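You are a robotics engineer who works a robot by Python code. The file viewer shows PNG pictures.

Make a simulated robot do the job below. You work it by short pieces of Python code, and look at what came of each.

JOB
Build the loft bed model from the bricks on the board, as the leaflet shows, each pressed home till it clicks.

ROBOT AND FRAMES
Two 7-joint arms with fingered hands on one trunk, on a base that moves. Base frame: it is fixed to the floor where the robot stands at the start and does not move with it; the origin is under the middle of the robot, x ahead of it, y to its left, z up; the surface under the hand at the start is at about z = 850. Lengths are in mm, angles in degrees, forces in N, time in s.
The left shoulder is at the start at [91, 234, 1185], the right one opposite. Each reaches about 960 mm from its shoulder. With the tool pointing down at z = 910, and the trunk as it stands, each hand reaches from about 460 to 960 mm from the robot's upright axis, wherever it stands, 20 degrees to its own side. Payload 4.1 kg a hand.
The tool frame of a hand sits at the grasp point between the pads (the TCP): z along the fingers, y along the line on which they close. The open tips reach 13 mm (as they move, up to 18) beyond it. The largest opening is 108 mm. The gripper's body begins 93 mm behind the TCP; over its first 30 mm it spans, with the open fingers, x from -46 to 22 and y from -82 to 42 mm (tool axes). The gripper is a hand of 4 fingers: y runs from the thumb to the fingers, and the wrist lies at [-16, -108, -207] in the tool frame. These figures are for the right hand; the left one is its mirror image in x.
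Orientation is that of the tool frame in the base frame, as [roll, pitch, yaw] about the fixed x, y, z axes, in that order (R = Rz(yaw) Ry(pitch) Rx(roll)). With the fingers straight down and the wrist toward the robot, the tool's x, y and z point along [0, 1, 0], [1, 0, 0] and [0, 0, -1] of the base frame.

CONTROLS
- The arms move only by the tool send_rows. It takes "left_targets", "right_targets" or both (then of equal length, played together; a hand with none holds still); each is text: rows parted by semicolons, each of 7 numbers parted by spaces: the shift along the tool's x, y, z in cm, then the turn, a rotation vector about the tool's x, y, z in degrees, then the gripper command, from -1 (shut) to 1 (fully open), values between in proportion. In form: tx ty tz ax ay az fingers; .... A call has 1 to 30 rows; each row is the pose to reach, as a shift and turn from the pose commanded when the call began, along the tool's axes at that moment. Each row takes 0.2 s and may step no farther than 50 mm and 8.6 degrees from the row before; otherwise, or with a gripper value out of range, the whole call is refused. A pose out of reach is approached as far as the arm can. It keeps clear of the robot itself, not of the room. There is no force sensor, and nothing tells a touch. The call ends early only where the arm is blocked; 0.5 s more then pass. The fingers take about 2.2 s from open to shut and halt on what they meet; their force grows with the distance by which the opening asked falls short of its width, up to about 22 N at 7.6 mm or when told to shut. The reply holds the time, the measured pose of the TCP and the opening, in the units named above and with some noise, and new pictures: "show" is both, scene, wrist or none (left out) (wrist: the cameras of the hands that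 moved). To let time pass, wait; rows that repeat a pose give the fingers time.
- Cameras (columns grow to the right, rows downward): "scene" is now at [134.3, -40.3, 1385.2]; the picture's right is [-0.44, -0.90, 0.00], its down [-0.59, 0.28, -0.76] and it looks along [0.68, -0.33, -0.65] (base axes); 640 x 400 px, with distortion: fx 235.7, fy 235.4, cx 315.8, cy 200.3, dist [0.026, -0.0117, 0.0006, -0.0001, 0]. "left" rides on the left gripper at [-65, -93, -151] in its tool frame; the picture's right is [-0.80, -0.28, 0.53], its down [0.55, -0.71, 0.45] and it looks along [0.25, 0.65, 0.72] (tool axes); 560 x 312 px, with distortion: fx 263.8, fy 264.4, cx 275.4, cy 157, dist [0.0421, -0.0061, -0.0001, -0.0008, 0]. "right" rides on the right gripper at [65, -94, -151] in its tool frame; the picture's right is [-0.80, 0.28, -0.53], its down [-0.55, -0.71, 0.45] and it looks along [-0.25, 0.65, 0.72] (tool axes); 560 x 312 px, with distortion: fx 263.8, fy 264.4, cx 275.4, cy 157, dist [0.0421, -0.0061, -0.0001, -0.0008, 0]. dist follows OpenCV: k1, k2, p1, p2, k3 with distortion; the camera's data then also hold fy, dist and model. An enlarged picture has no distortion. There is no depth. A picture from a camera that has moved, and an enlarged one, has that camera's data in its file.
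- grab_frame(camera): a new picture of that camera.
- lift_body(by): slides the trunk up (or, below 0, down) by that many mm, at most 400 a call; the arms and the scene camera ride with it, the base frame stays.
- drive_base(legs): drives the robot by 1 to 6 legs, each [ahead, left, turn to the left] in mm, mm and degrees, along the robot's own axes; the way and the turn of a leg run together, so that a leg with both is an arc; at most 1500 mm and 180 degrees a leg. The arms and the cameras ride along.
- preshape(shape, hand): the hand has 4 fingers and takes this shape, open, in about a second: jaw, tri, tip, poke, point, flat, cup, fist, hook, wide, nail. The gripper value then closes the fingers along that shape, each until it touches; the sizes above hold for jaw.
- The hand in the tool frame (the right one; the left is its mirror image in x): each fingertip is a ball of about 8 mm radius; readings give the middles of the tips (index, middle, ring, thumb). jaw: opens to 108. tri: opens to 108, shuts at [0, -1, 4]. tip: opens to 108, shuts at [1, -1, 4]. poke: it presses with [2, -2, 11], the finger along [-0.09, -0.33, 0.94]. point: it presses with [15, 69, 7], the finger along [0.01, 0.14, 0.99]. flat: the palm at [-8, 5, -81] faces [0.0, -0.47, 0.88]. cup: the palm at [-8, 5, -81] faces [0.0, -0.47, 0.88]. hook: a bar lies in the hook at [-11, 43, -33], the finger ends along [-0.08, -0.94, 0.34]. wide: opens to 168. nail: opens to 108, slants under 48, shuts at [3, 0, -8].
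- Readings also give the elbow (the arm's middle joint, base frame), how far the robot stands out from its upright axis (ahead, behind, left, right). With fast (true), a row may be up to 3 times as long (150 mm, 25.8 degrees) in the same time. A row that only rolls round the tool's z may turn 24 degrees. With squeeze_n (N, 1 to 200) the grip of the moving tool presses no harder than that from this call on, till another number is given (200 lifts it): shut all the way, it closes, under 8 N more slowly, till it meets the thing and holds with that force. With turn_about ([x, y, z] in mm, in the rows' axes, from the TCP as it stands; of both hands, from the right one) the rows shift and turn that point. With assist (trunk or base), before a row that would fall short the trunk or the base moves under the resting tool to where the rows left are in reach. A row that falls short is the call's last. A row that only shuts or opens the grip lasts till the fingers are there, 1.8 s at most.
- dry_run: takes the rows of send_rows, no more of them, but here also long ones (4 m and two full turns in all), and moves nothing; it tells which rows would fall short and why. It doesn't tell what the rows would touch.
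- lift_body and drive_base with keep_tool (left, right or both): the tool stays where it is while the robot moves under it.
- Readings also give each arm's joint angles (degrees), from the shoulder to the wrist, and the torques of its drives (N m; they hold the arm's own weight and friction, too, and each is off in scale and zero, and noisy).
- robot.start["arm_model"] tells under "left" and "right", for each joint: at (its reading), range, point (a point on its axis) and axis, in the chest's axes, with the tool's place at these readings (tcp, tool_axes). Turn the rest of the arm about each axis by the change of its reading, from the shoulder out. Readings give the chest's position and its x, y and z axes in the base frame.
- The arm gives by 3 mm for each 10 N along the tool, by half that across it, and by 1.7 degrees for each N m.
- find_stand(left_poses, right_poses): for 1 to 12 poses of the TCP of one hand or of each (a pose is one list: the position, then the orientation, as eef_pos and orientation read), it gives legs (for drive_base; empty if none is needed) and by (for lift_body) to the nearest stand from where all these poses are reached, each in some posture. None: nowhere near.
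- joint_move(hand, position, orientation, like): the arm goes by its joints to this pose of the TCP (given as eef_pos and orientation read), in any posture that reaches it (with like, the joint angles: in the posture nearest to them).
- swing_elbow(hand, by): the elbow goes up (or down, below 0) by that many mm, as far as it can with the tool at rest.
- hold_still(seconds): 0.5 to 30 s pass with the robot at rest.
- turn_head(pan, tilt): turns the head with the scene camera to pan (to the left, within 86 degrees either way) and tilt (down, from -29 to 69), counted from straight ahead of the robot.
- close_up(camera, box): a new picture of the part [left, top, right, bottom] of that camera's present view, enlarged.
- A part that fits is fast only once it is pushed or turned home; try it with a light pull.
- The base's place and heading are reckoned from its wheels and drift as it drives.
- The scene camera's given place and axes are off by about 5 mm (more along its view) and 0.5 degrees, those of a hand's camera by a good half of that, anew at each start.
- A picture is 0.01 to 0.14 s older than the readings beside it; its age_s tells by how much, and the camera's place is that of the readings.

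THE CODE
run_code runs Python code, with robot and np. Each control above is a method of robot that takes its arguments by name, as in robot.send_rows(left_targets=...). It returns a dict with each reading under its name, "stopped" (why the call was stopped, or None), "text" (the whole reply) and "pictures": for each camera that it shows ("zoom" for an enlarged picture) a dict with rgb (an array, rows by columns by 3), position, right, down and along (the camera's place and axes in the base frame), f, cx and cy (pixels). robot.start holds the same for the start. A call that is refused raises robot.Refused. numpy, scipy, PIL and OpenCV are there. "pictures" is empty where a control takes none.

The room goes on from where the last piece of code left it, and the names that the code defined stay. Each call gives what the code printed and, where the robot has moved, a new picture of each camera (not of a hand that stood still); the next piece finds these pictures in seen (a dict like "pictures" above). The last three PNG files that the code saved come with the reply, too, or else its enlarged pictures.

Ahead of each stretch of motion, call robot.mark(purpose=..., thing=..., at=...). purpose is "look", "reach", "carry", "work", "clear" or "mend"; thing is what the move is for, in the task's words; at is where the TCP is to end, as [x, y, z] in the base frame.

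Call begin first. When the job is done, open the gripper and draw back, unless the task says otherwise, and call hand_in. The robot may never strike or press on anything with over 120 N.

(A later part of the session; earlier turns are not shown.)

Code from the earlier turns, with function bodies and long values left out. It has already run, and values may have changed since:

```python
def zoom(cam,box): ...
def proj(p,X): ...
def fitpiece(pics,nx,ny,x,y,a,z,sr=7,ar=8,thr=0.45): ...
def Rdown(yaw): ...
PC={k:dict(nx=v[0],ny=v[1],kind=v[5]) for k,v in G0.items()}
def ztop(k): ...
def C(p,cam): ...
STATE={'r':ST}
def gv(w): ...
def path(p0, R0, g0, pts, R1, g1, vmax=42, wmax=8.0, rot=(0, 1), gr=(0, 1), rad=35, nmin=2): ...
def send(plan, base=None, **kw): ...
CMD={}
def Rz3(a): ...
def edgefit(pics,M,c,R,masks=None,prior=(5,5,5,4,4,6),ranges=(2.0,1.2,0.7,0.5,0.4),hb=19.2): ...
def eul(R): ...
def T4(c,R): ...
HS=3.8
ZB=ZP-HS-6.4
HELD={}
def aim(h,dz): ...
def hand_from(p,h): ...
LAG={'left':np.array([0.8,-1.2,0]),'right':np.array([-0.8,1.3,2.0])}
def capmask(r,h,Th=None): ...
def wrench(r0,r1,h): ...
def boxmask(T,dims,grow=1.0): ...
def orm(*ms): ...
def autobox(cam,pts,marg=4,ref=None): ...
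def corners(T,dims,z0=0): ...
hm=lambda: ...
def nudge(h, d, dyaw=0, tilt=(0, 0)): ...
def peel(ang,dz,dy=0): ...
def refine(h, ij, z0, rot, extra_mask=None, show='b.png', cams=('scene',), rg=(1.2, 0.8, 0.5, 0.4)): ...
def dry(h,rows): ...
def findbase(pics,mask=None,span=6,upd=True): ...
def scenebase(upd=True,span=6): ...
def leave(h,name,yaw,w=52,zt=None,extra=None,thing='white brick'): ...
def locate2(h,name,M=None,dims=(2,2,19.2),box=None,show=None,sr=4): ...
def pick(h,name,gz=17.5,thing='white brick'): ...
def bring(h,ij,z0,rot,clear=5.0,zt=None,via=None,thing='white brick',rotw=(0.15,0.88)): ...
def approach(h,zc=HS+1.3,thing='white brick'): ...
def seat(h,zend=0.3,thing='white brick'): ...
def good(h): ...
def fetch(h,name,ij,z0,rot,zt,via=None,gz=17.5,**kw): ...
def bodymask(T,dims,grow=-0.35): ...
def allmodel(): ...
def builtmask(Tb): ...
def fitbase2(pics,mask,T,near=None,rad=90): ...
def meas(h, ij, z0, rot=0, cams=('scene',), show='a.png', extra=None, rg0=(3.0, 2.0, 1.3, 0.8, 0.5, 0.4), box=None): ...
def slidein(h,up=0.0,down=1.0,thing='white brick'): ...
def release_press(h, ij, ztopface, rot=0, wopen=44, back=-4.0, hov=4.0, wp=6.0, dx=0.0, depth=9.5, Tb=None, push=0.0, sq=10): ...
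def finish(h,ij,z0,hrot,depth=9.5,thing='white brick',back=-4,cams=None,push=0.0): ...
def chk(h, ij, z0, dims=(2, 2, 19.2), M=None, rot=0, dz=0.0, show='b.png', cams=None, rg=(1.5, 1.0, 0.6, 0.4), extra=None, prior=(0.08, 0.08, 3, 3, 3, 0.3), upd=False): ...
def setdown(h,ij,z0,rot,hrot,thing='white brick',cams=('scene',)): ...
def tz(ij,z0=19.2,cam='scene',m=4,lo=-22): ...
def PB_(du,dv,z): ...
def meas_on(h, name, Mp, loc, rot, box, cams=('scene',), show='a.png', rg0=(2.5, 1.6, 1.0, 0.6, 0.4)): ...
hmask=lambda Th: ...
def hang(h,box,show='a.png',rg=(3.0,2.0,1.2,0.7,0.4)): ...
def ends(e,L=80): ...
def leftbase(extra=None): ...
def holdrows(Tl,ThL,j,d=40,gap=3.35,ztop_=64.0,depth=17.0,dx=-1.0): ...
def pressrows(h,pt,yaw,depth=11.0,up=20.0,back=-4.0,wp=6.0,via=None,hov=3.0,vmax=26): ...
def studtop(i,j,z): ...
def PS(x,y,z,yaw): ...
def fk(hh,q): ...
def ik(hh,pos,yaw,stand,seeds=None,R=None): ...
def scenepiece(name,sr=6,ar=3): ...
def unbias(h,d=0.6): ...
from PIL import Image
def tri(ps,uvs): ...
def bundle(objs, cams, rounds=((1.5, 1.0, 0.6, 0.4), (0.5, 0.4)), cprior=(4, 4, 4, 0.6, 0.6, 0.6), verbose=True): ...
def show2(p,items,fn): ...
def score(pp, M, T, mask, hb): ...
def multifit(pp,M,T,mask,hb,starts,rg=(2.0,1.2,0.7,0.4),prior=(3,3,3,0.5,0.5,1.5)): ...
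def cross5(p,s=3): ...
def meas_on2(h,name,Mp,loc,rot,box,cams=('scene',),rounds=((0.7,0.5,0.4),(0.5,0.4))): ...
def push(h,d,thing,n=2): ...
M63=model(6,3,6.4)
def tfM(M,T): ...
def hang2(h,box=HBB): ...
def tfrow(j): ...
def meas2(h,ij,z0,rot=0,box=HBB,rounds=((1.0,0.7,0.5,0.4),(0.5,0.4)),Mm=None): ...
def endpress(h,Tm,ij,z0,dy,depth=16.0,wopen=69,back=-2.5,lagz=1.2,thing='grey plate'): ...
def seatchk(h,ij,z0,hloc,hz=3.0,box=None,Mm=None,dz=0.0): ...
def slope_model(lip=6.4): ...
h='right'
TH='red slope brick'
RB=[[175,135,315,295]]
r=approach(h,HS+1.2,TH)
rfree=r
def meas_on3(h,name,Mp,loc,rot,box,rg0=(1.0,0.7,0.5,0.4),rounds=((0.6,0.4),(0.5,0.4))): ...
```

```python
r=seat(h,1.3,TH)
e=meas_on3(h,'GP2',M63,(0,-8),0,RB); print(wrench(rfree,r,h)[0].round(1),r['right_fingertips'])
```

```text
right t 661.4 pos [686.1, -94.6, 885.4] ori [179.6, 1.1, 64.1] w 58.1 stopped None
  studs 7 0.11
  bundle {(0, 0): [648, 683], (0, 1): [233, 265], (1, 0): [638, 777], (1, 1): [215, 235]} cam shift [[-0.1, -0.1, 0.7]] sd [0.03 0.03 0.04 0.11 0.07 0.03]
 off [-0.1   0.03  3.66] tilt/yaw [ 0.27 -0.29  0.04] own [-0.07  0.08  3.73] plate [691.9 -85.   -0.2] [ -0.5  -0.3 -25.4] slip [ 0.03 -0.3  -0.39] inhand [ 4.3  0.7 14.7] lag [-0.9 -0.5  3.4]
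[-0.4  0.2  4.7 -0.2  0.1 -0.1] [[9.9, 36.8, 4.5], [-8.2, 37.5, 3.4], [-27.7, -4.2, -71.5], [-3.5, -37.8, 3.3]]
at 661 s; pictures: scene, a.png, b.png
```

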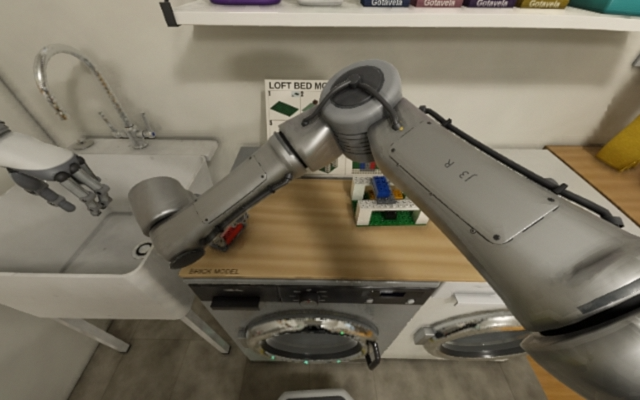

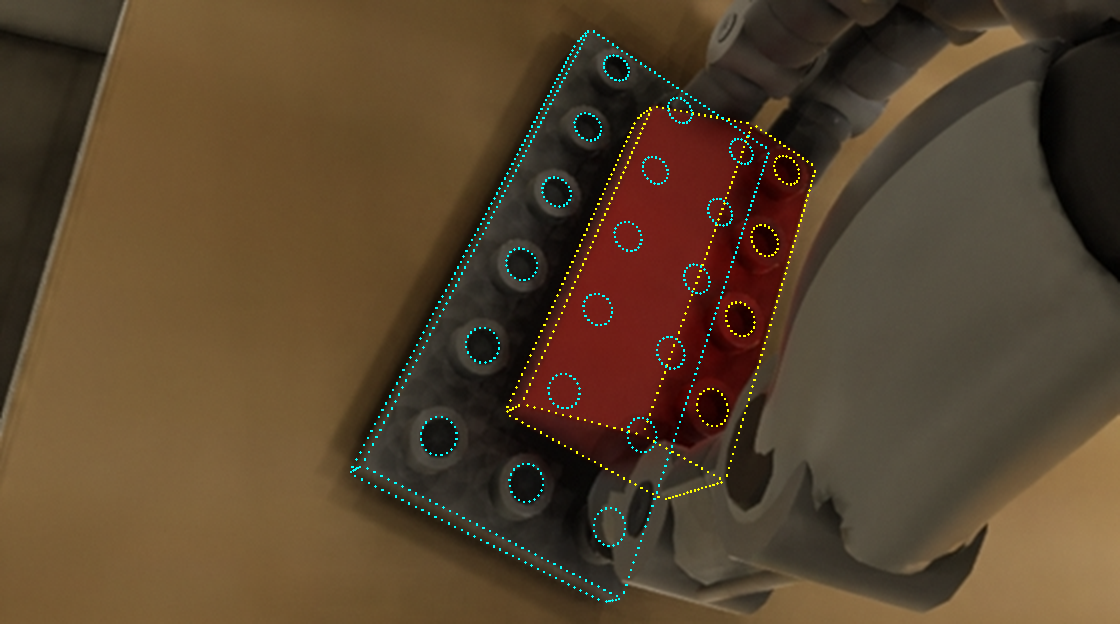

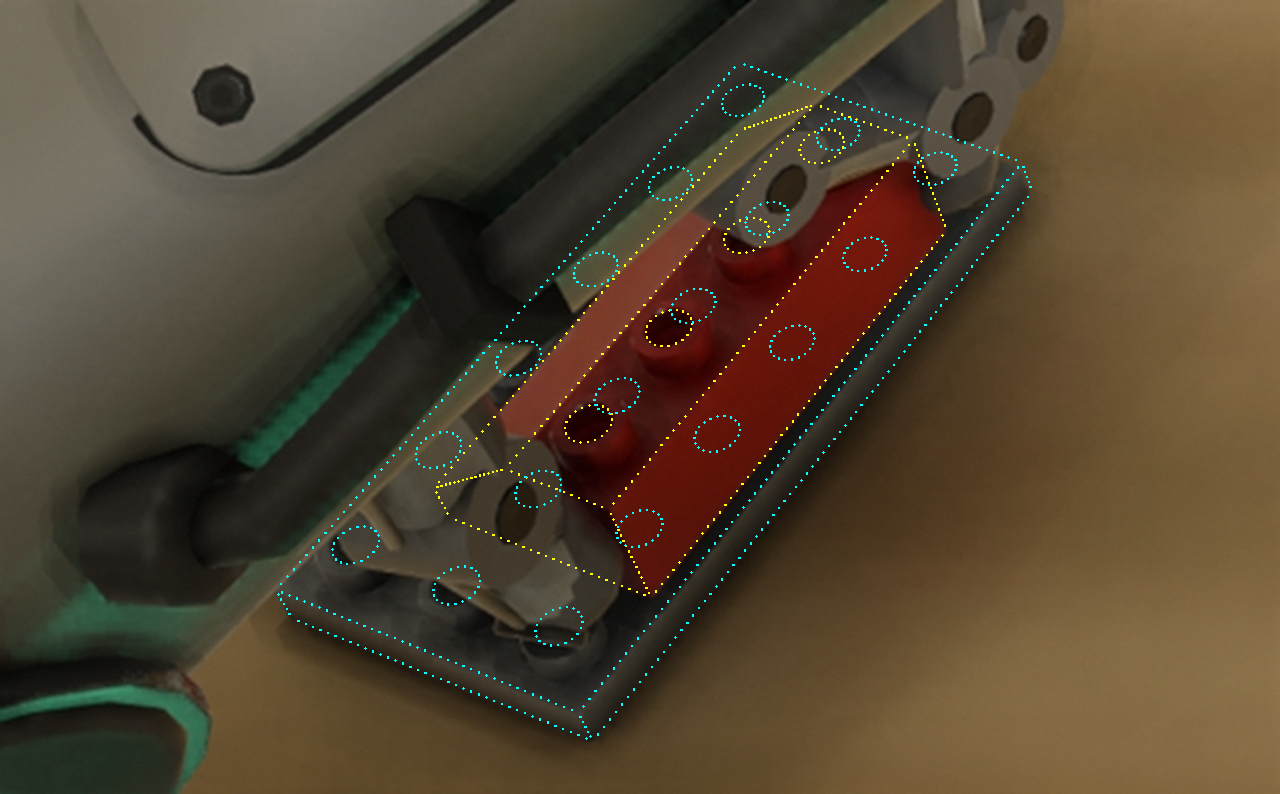

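```python
p0,R0=CMD[h]; rows=[(p0,R0,-1.0),(p0-[0,0,2.5],R0,-1.0),(p0-[0,0,6],R0,-1.0)]
robot.mark(purpose='work',thing=TH,at=(rows[-1][0]+LAG[h]).tolist()); r=send({h:rows},base={h:CMD[h]},squeeze_n=20)
e=meas_on3(h,'GP2',M63,(0,-8),0,RB,rg0=(1.6,1.0,0.7,0.5,0.4)); print(wrench(rfree,r,h)[0].round(1),r['right_fingertips'])
```

```text
right t 662.5 pos [686.4, -94.6, 885.0] ori [179.7, 0.7, 64.2] w 55.6 stopped None
  studs 7 0.09
  bundle {(0, 0): [643, 685], (0, 1): [227, 253], (1, 0): [630, 779], (1, 1): [207, 220]} cam shift [[1.1, 0.5, 0.9]] sd [0.03 0.03 0.04 0.11 0.07 0.03]
 off [-0.04  0.02  3.52] tilt/yaw [ 0.26 -0.38  0.11] own [0.15 0.01 3.35] plate [690.8 -85.5  -0.8] [ -0.5  -0.2 -25.4] slip [-0.19 -0.22 -0.22] inhand [ 4.1  0.5 14.5] lag [-1.6 -1.2  8.4]
[-2.4 -1.9 17.8 -0.1  0.3 -0.2] [[8.8, 36.8, 4.5], [-9.8, 36.2, 3.8], [-27.7, -4.2, -71.5], [-3.5, -37.8, 3.3]]
at 662 s; pictures: scene, a.png, b.png
```

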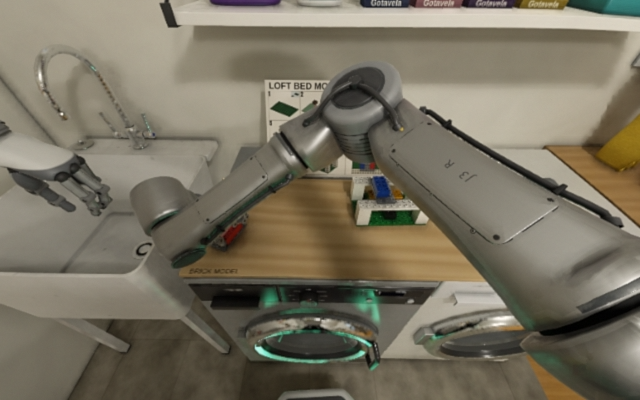

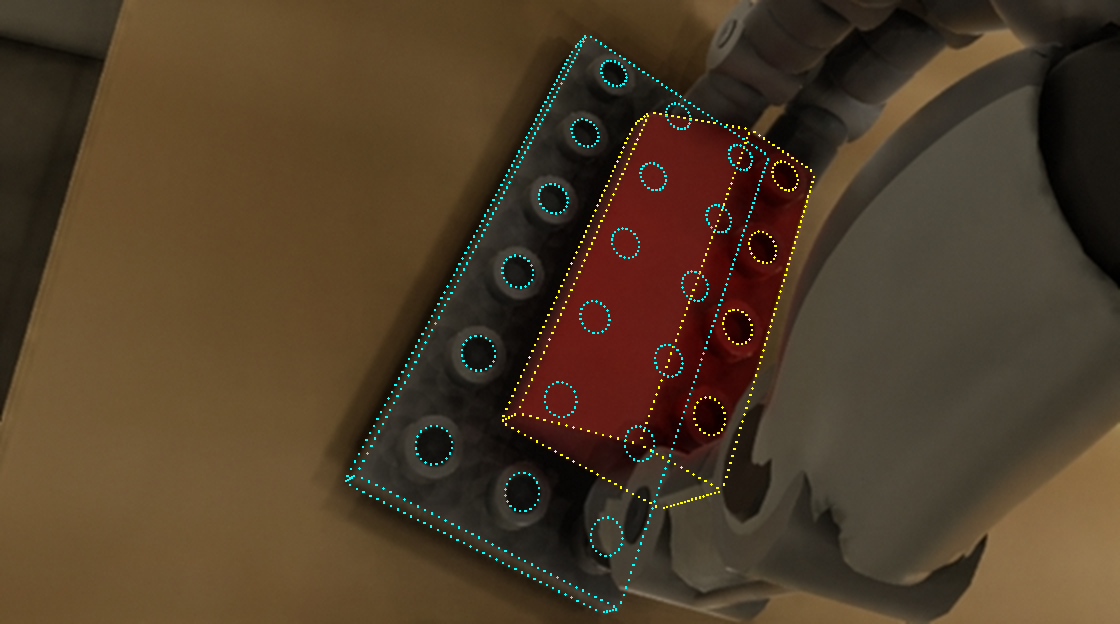

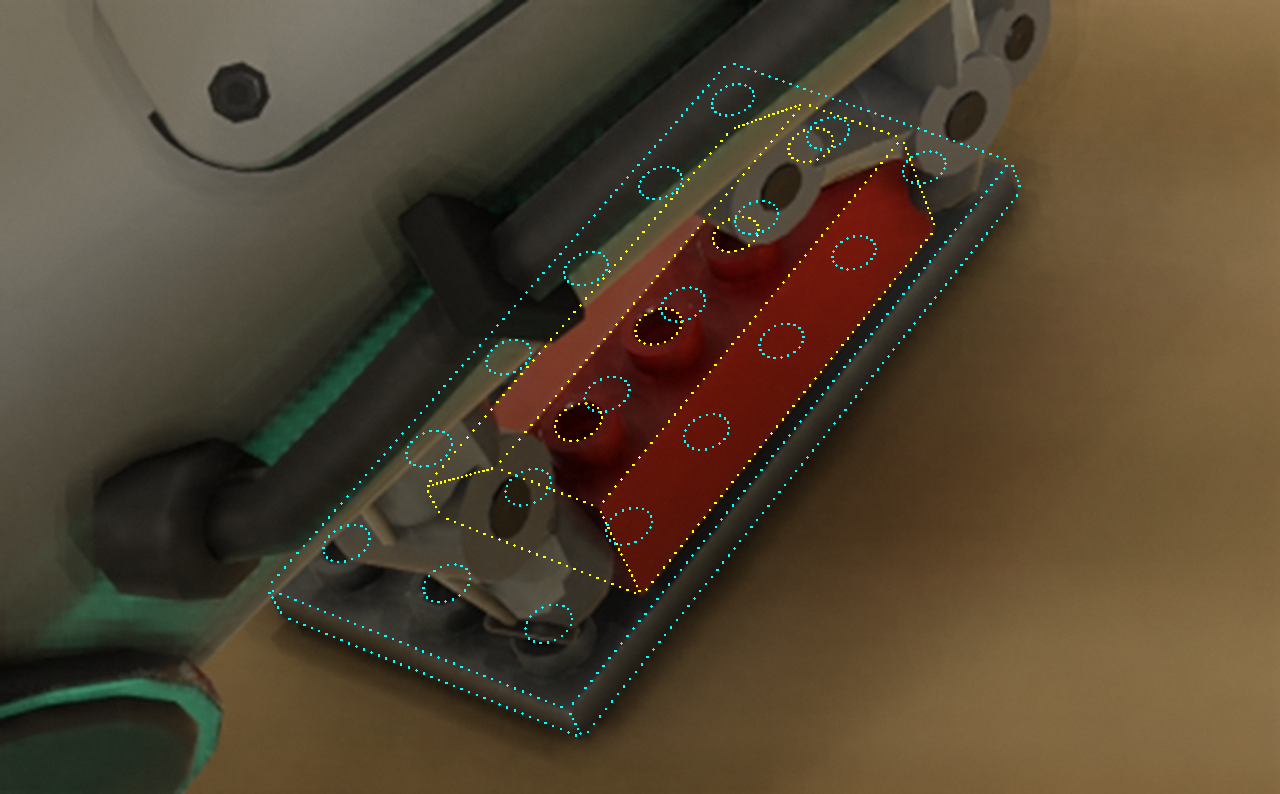

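```python
r=push(h,4,TH,1)
e=meas_on3(h,'GP2',M63,(0,-8),0,RB,rg0=(1.6,1.0,0.7,0.5,0.4)); print(wrench(rfree,r,h)[0].round(1),r['right_fingertips'])
```

```text
right t 663.2 pos [685.5, -95.1, 884.1] ori [179.7, 0.4, 64.1] w 55.9 stopped None
  studs 7 0.24
  bundle {(0, 0): [652, 682], (0, 1): [227, 255], (1, 0): [632, 780], (1, 1): [212, 231]} cam shift [[0.8, -0.9, -0.3]] sd [0.03 0.03 0.04 0.11 0.07 0.03]
 off [-0.03  0.02  3.39] tilt/yaw [ 0.75 -0.19  0.07] own [0.09 0.03 3.3 ] plate [691.2 -84.1   0.5] [ -0.5  -0.3 -25.5] slip [ 0.02  0.12 -0.08] inhand [ 4.1  0.6 14.4] lag [-1.3  0.2 13.4]
[-3.4 -2.2 26.1 -0.1  0.3 -0.2] [[8.8, 36.8, 4.5], [-9.8, 36.2, 3.8], [-27.7, -4.2, -71.5], [-3.5, -37.8, 3.3]]
at 663 s; pictures: scene, a.png, b.png
```

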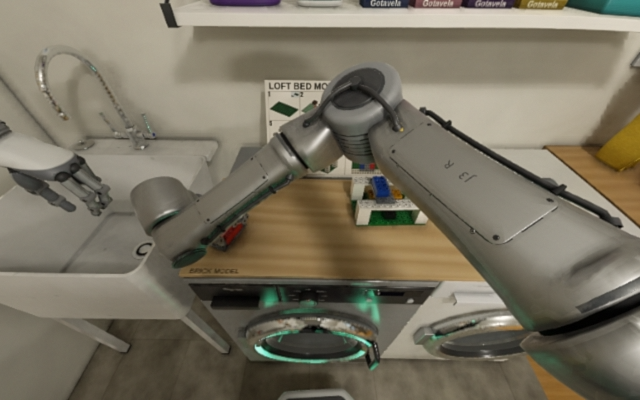

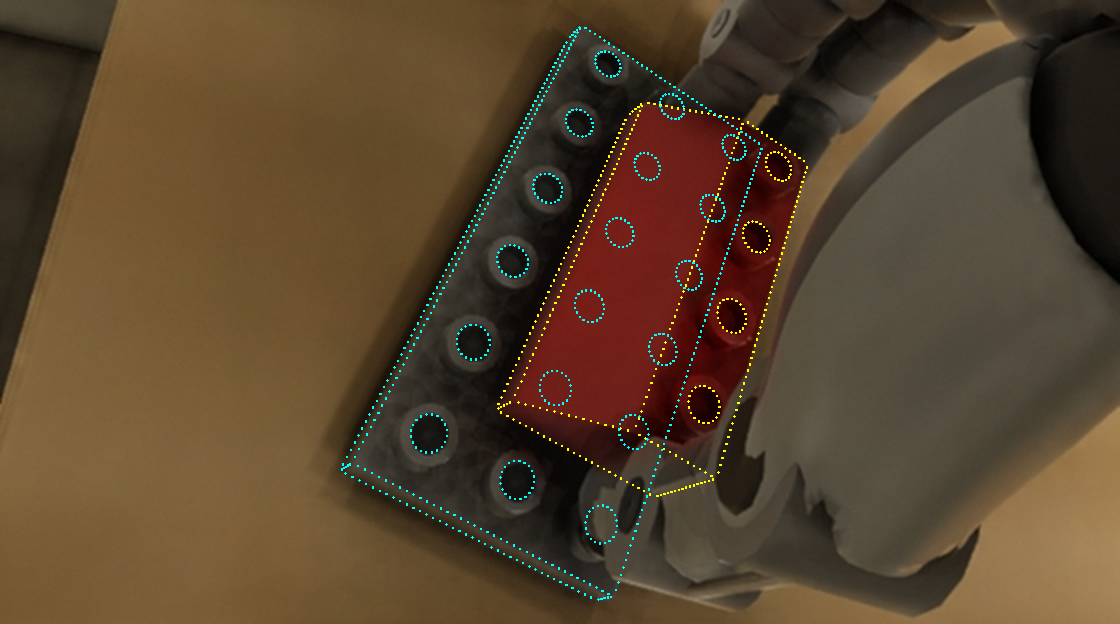

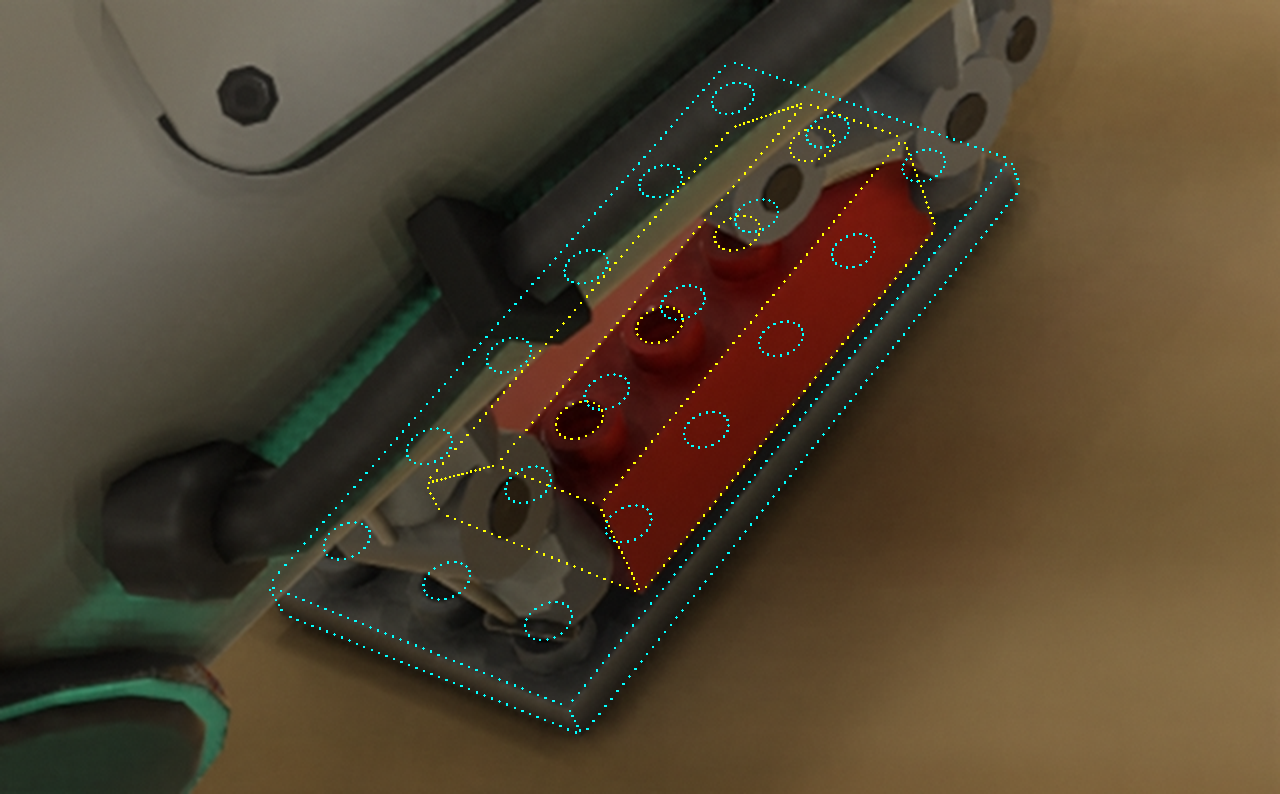

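```python
ref=C(robot.grab_frame(camera='left')['pictures']['left'],'left'); Th=HELD[h]['Th']; tp=np.array(STATE['r']['right_fingertips'])
def around(cam,X,half):
    ref=C(robot.grab_frame(camera=cam)['pictures'][cam],cam); u,v=proj(ref,X)[0]; return zoom(cam,[int(u-half*1.6),int(v-half),int(u+half*1.6),int(v+half)])['rgb']
th=Th[:3,:3]@(tp[3]+[0,0,6])+Th[:3,3]; ix=Th[:3,:3]@(tp[0]+[0,0,6])+Th[:3,3]; md=Th[:3,:3]@(tp[1]+[0,0,6])+Th[:3,3]
ims=[around('left',th,12),around('right',th,25),around('scene',md,9),around('right',ix,20)]
ims=[np.array(Image.fromarray(i).resize((900,520),Image.LANCZOS)) for i in ims]
im=np.vstack([np.hstack(ims[:2]),np.hstack(ims[2:])]).astype(float); Image.fromarray((255*(im/255)**0.6).astype('uint8')).save('a.png')
Tl=HELD[h]['Tl']; print([(np.linalg.inv(Tl)@np.r_[Th[:3,:3]@t+Th[:3,3],1])[:3].round(1) for t in tp[[0,1,3]]])
```

```text
[array([36.3, -3.5, 19.7]), array([ 35.5, -22.1,  20.4]), array([-38.4, -15.3,  20.8])]
at 663 s; pictures: a.png
```

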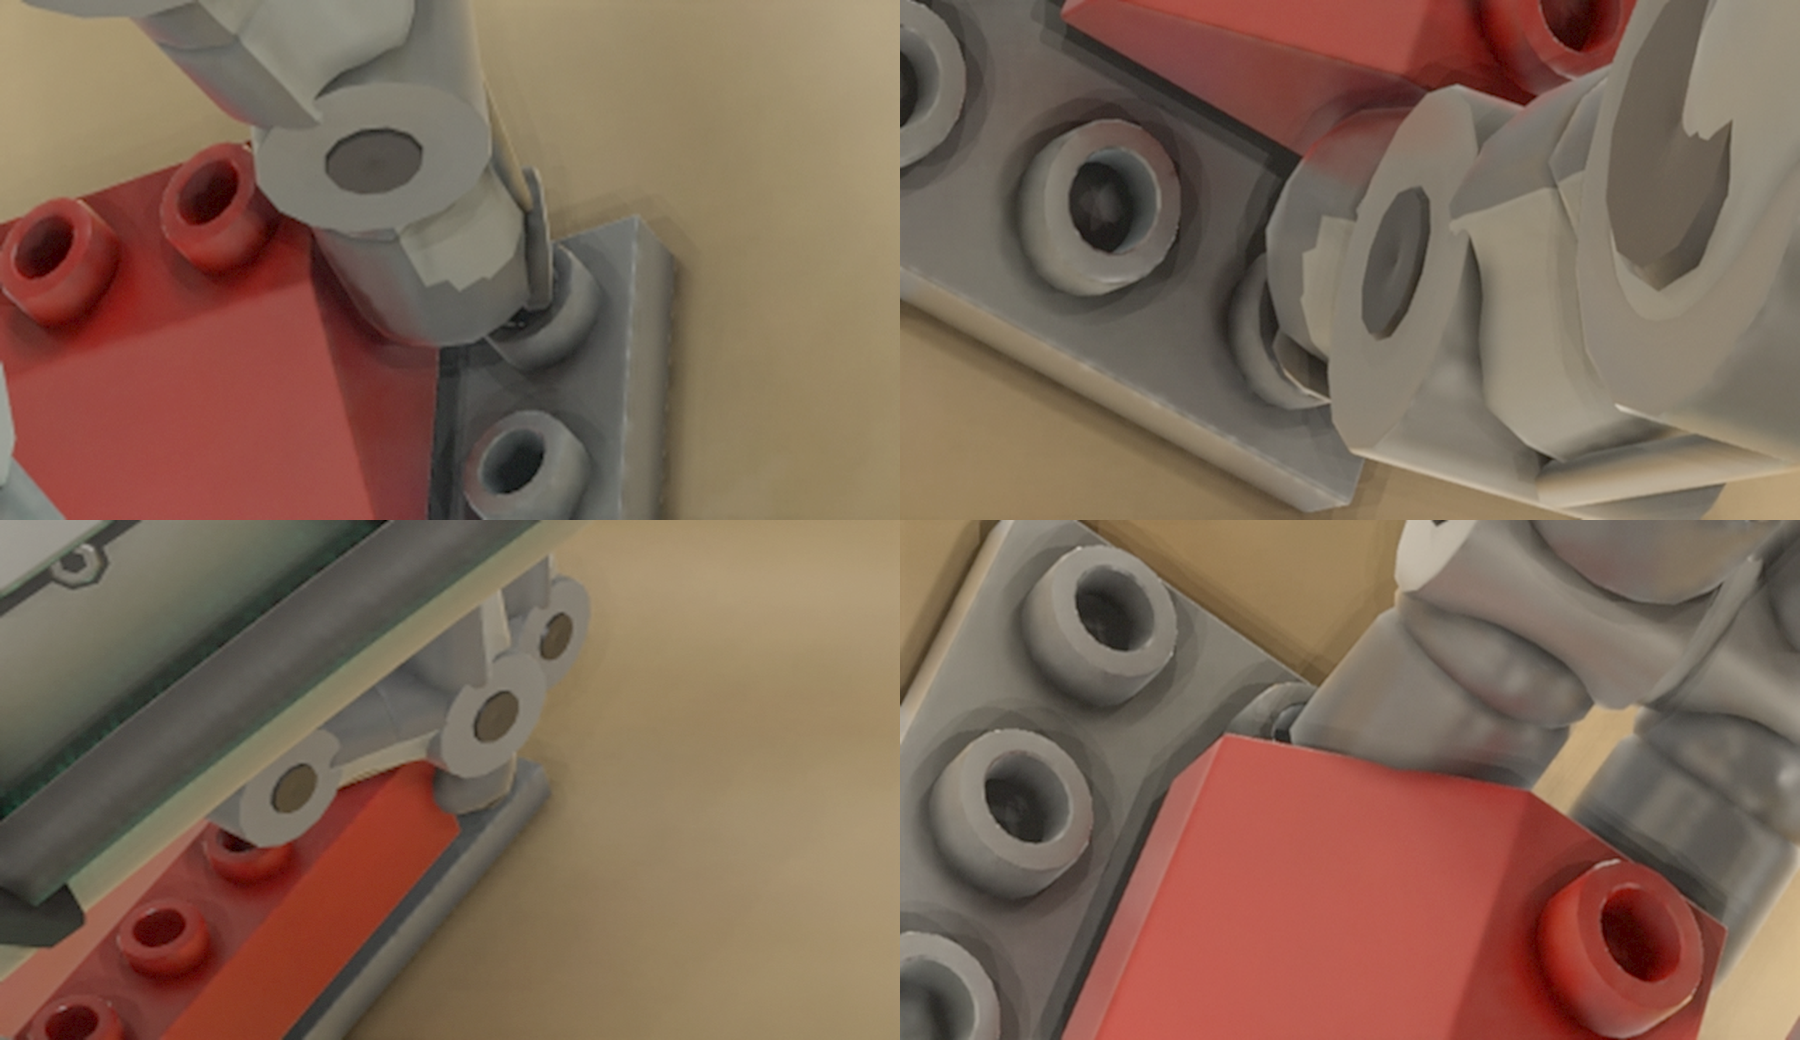

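```python
p0,R0=CMD[h]; rows=[(p0+[0,0,z],R0,-1.0) for z in (5,11,16,21,24)]
robot.mark(purpose='carry',thing='grey plate',at=(rows[-1][0]+LAG[h]).tolist()); r=send({h:rows},base={h:CMD[h]})
print(wrench(rfree,r,h)[0].round(1),r['right_fingertips'])
z=zoom('right',[170,130,350,312]); Image.fromarray(z['rgb']).resize((1120,624),Image.LANCZOS).save('a.png')
z=zoom('left',[255,115,305,160]); Image.fromarray(z['rgb']).resize((1120,624),Image.LANCZOS).save('b.png')
```

```text
right t 664.7 pos [685.1, -93.5, 897.9] ori [179.6, 0.9, 64.2] w 55.3 stopped None
[-0.8 -0.1  0.2 -0.  -0.1 -0. ] [[8.8, 36.8, 4.5], [-9.2, 37.1, 4.4], [-27.7, -4.2, -71.5], [-4.2, -37.5, 3.0]]
at 665 s; pictures: scene, right, a.png, b.png
```

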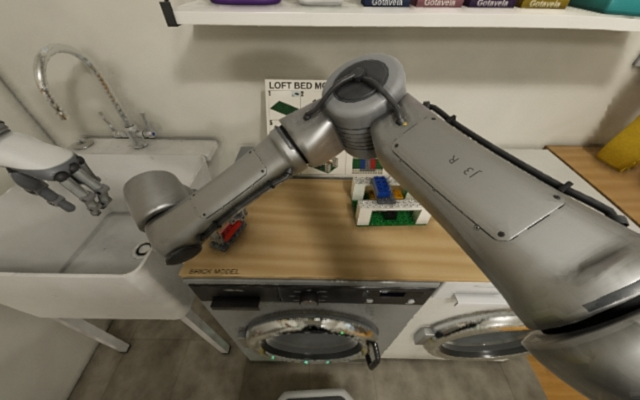

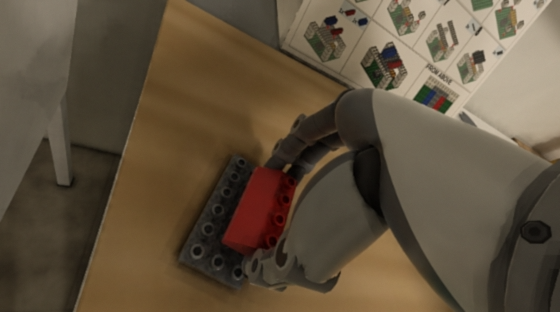

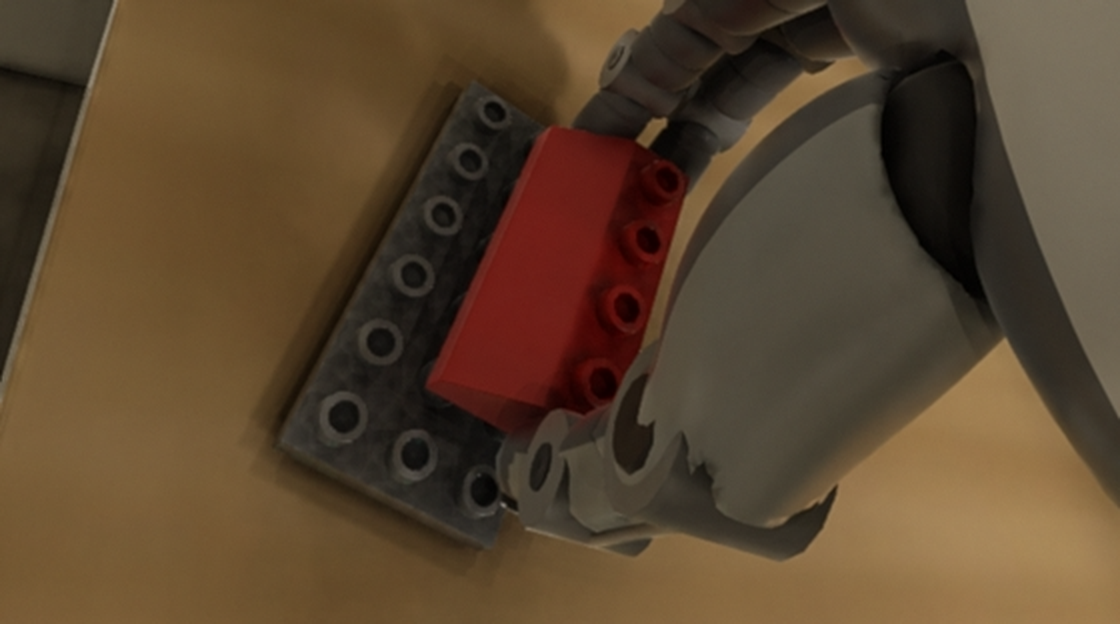

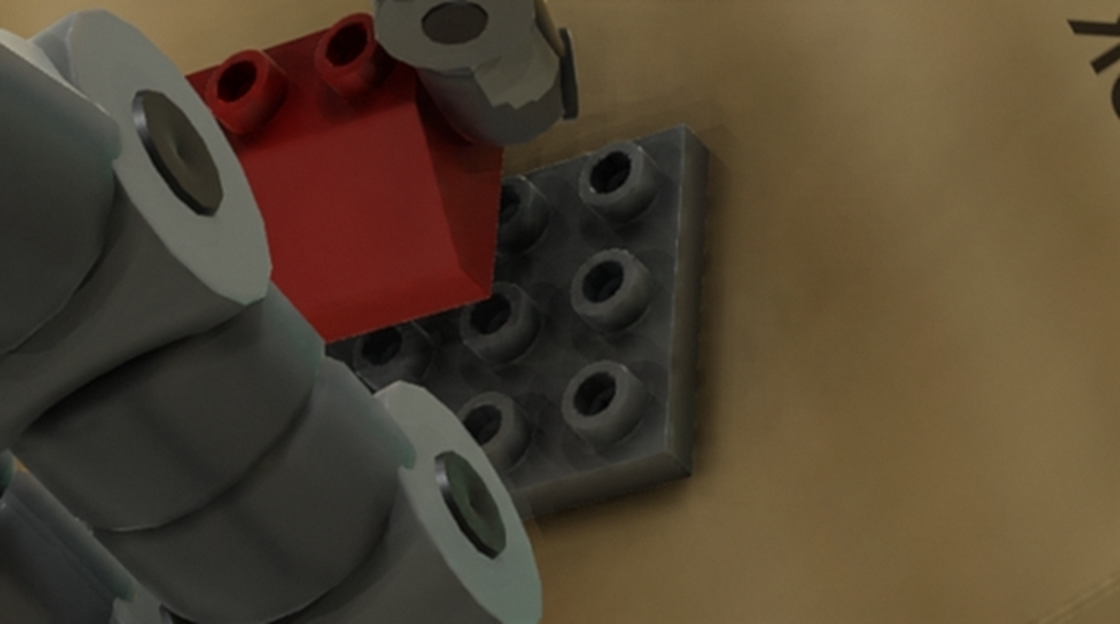

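```python
e=meas_on3(h,'GP2',M63,(0,-8),0,RB)
p1,R1=aim(h,HS+1.2); p0,R0=CMD[h]
robot.mark(purpose='mend',thing=TH,at=(p1+LAG[h]).tolist()); r=send({h:path(p0,R0,-1.0,[p1],R1,-1.0,vmax=6,wmax=3,nmin=1)},base={h:CMD[h]}); rfree=r
e=meas_on3(h,'GP2',M63,(0,-8),0,RB)
```

```text
studs 8 0.09
  bundle {(0, 0): [641, 686], (0, 1): [216, 275], (1, 0): [679, 834], (1, 1): [287, 322]} cam shift [[1.4, -0.3, -0.6]] sd [0.03 0.03 0.05 0.1  0.07 0.03]
 off [-0.68 -0.48 16.28] tilt/yaw [ 1.27 -0.51 -0.1 ] own [-0.55 -0.45 16.1 ] plate [692.5 -82.4  -0.9] [ -0.2   0.1 -25.2] slip [ 0.37  0.06 -0.  ] inhand [ 4.5  0.7 14.4] lag [-0.9  1.5  1. ]
right t 665.6 pos [683.9, -94.4, 886.8] ori [-179.8, 2.2, 64.2] w 55.1 stopped None
  studs 7 0.15
  bundle {(0, 0): [645, 690], (0, 1): [256, 281], (1, 0): [661, 795], (1, 1): [214, 236]} cam shift [[-0.2, -0.9, 2.0]] sd [0.03 0.03 0.04 0.11 0.07 0.03]
 off [-0.8  -0.56  4.51] tilt/yaw [-0.23  0.48 -0.06] own [-0.71 -0.52  4.44] plate [691.9 -83.7  -0.2] [ -0.7  -0.3 -25.2] slip [-0.07  0.12  0.23] inhand [ 4.4  0.8 14.6] lag [-2.5  0.4  1.4]
at 666 s; pictures: scene, right, a.png, b.png
```

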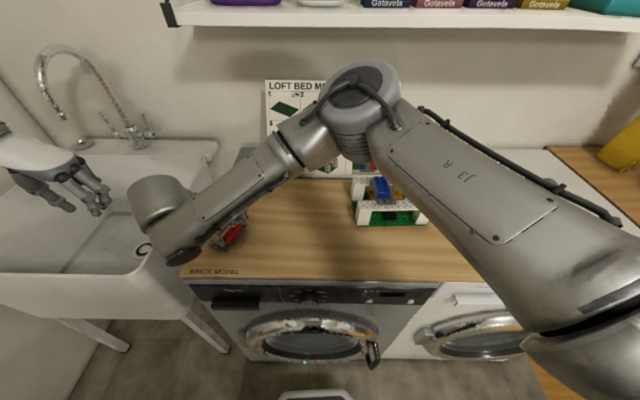

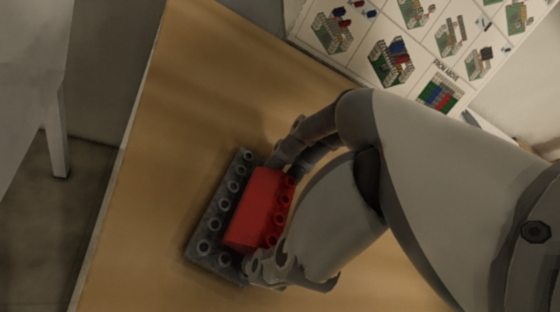

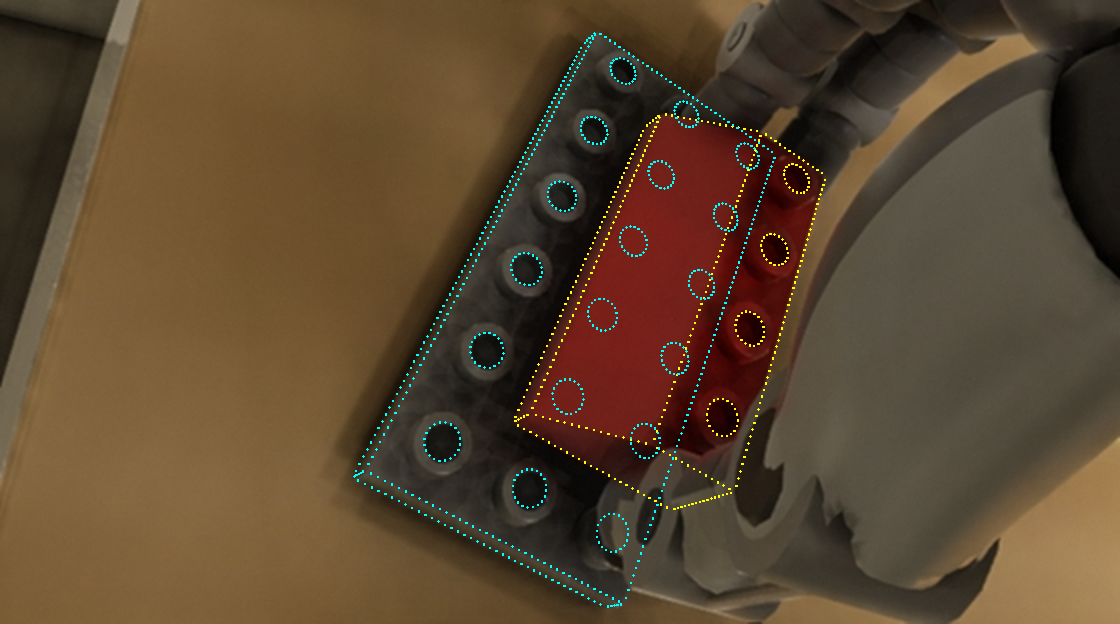

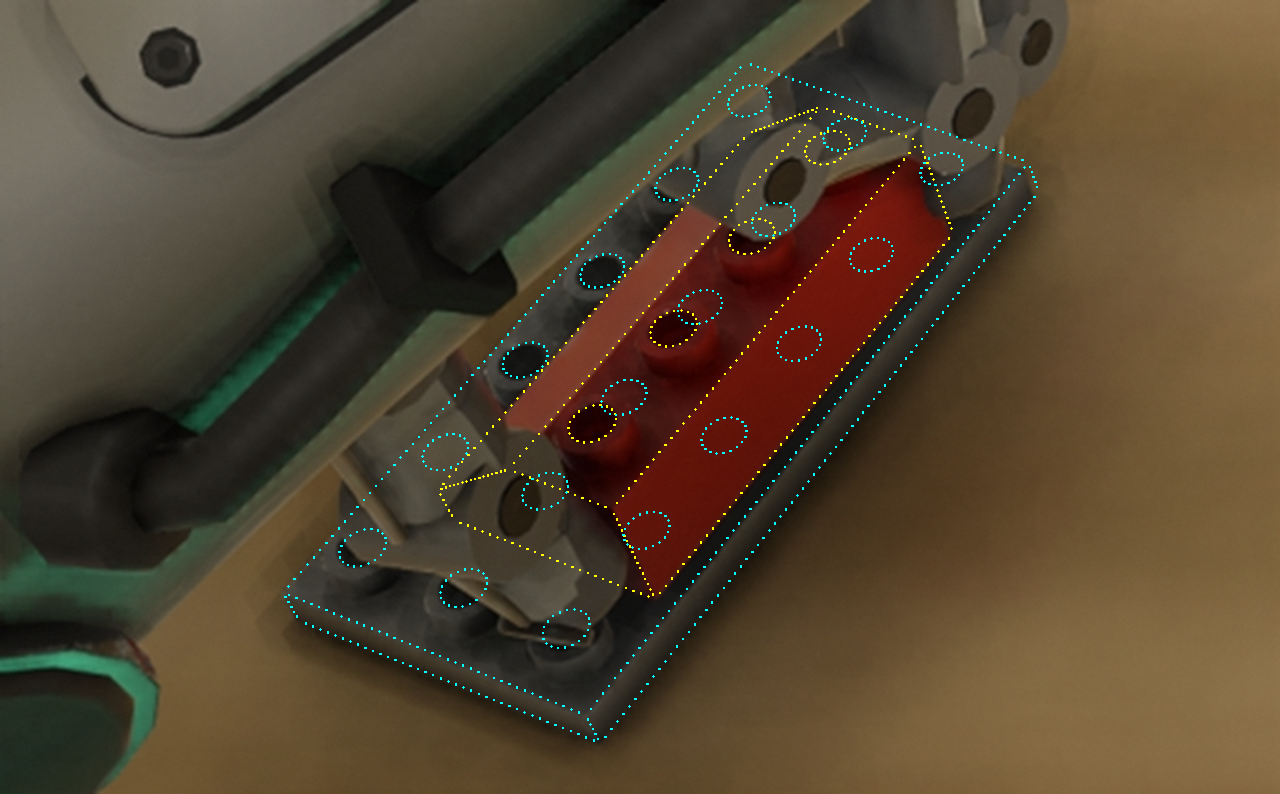

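```python
p1,R1=aim(h,4.6); p2,_=aim(h,2.3)
robot.mark(purpose='mend',thing=TH,at=(p2+LAG[h]).tolist()); r=send({h:[(p1,R1,-1.0),(p1+(p2-p1)*0.3,R1,-1.0),(p2,R1,-1.0)]},base={h:CMD[h]})
e=meas_on3(h,'GP2',M63,(0,-8),0,RB); print(wrench(rfree,r,h)[0].round(1),r['right_fingertips'],eul(HELD[h]['T'][:3,:3]))
```

```text
right t 666.7 pos [686.0, -93.9, 885.6] ori [179.6, 1.9, 64.0] w 55.1 stopped None
  studs 7 0.18
  bundle {(0, 0): [652, 686], (0, 1): [247, 270], (1, 0): [661, 792], (1, 1): [216, 246]} cam shift [[-0.3, 0.2, 0.8]] sd [0.03 0.03 0.04 0.11 0.07 0.03]
 off [-0.16  0.06  3.76] tilt/yaw [-0.33 -0.16  0.05] own [-0.09  0.1   3.71] plate [692.9 -84.7   0.1] [ -0.7  -0.3 -25.3] slip [-0.1  -0.06 -0.06] inhand [ 4.3  0.7 14.6] lag [-1.6 -0.4  3.1]
[-0.4 -1.5  3.4  0.2 -0.   0.1] [[10.4, 37.3, 3.8], [-9.2, 37.1, 4.4], [-27.7, -4.2, -71.5], [-4.2, -37.5, 3.0]] [-178.78   -0.11   89.43]
at 667 s; pictures: scene, a.png, b.png
```

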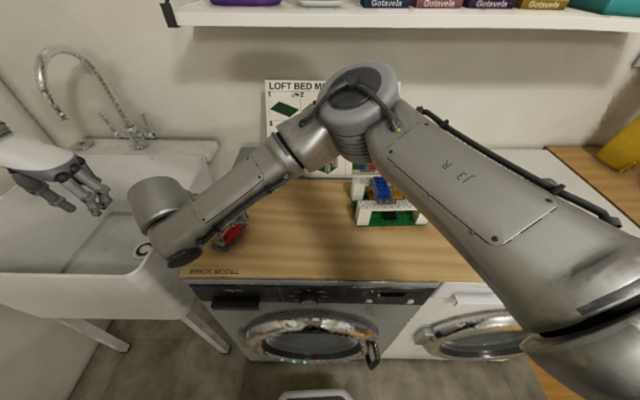

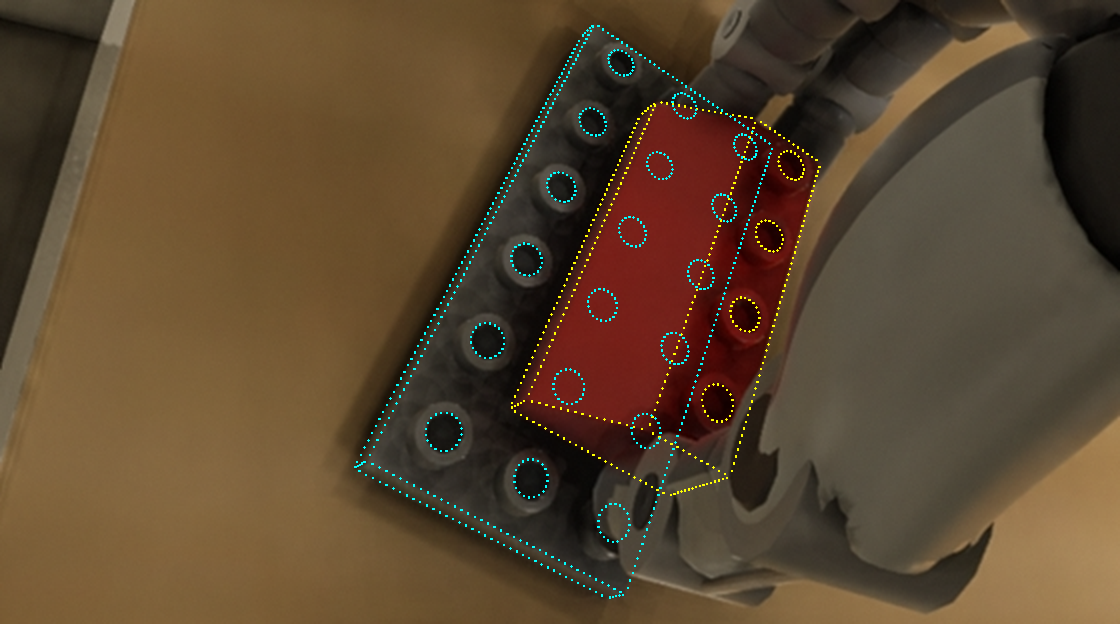

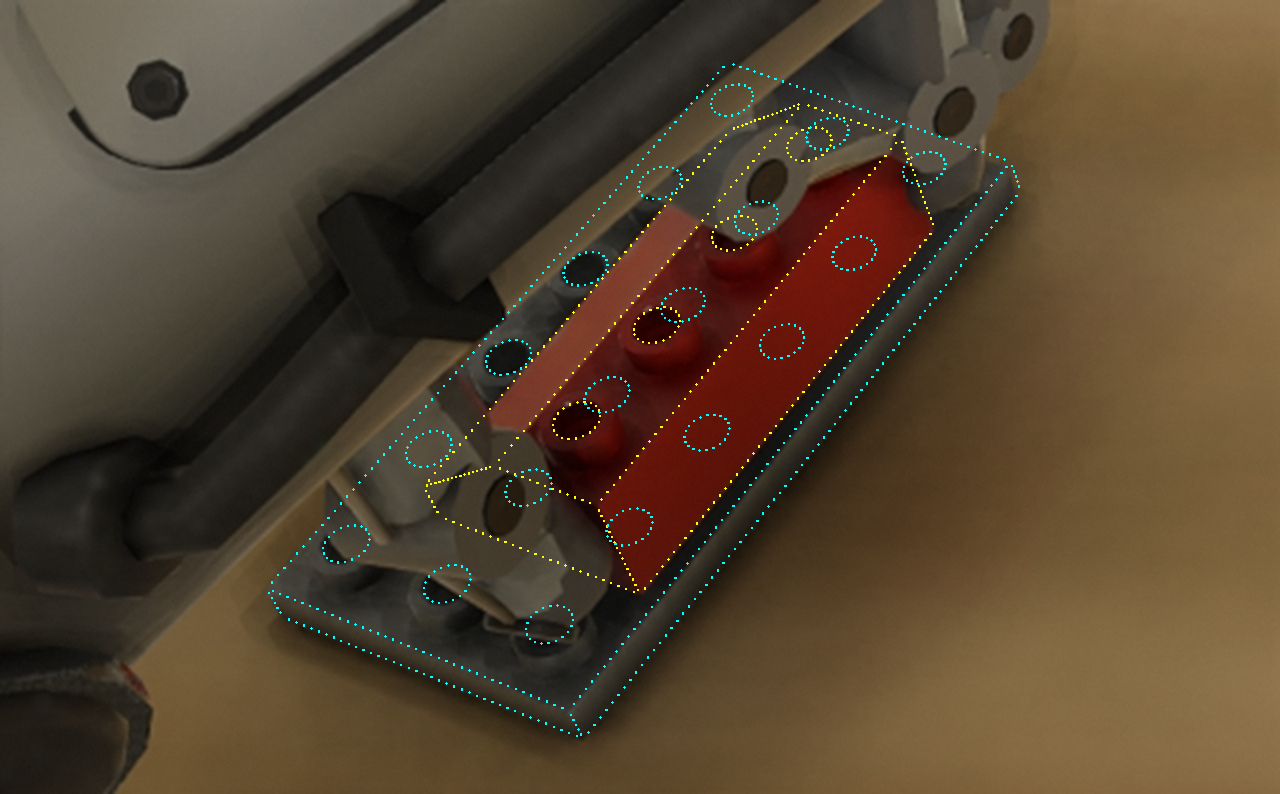

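```python
H=HELD[h]; p0,R0=CMD[h]; Th=H['Th']; Tp=H['Tp']; aP=PC['GP2']['a']; Rg=Rdown(aP)
lag=Th[:3,3]-p0; lag[2]=1.2
tgt=Tp[:3,3]+[0,0,17.3-0.4]+Rg@[-3.4,-0.3,0]; pc=tgt-lag; Rc=Rg@Th[:3,:3].T@R0; print((pc-p0).round(2))
g=gv(71); rows=[(p0,R0,g),((p0+pc)/2,Rc,g),(pc,Rc,g)]
robot.mark(purpose='mend',thing=TH,at=tgt.tolist()); r=send({h:rows},base={h:CMD[h]}); rfree=r
H['T']=np.linalg.inv(hand_from(C(zoom(h,RB[0]),h),h))@Tp
e=meas_on3(h,'GP2',M63,(0,-8),0,RB,rg0=(2.0,1.3,0.8,0.5,0.4)); print(r['right_fingertips'],eul(HELD[h]['T'][:3,:3]))
```

```text
[0.67 0.07 4.12]
right t 668.6 pos [687.4, -94.8, 887.9] ori [-179.6, -0.2, 64.7] w 70.5 stopped None
  studs 7 0.1
  bundle {(0, 0): [698, 763], (0, 1): [262, 311], (1, 0): [629, 778], (1, 1): [175, 203]} cam shift [[0.7, -0.7, 0.8]] sd [0.03 0.03 0.04 0.11 0.06 0.03]
 off [-0.01 -0.02  3.49] tilt/yaw [ 0.09 -0.34  0.05] own [ 0.17 -0.03  3.24] plate [692.4 -83.3  -1. ] [ -0.5  -0.2 -25.3] slip [ 0.98 -0.88  1.4 ] inhand [ 3.6  0.3 17.2] lag [-2.   0.6  0.1]
[[9.2, 43.3, 4.2], [-9.1, 43.9, 4.3], [-26.9, -6.8, -60.4], [-4.8, -44.0, 2.6]] [179.75   0.88  89.92]
at 669 s; pictures: scene, right, a.png, b.png
```

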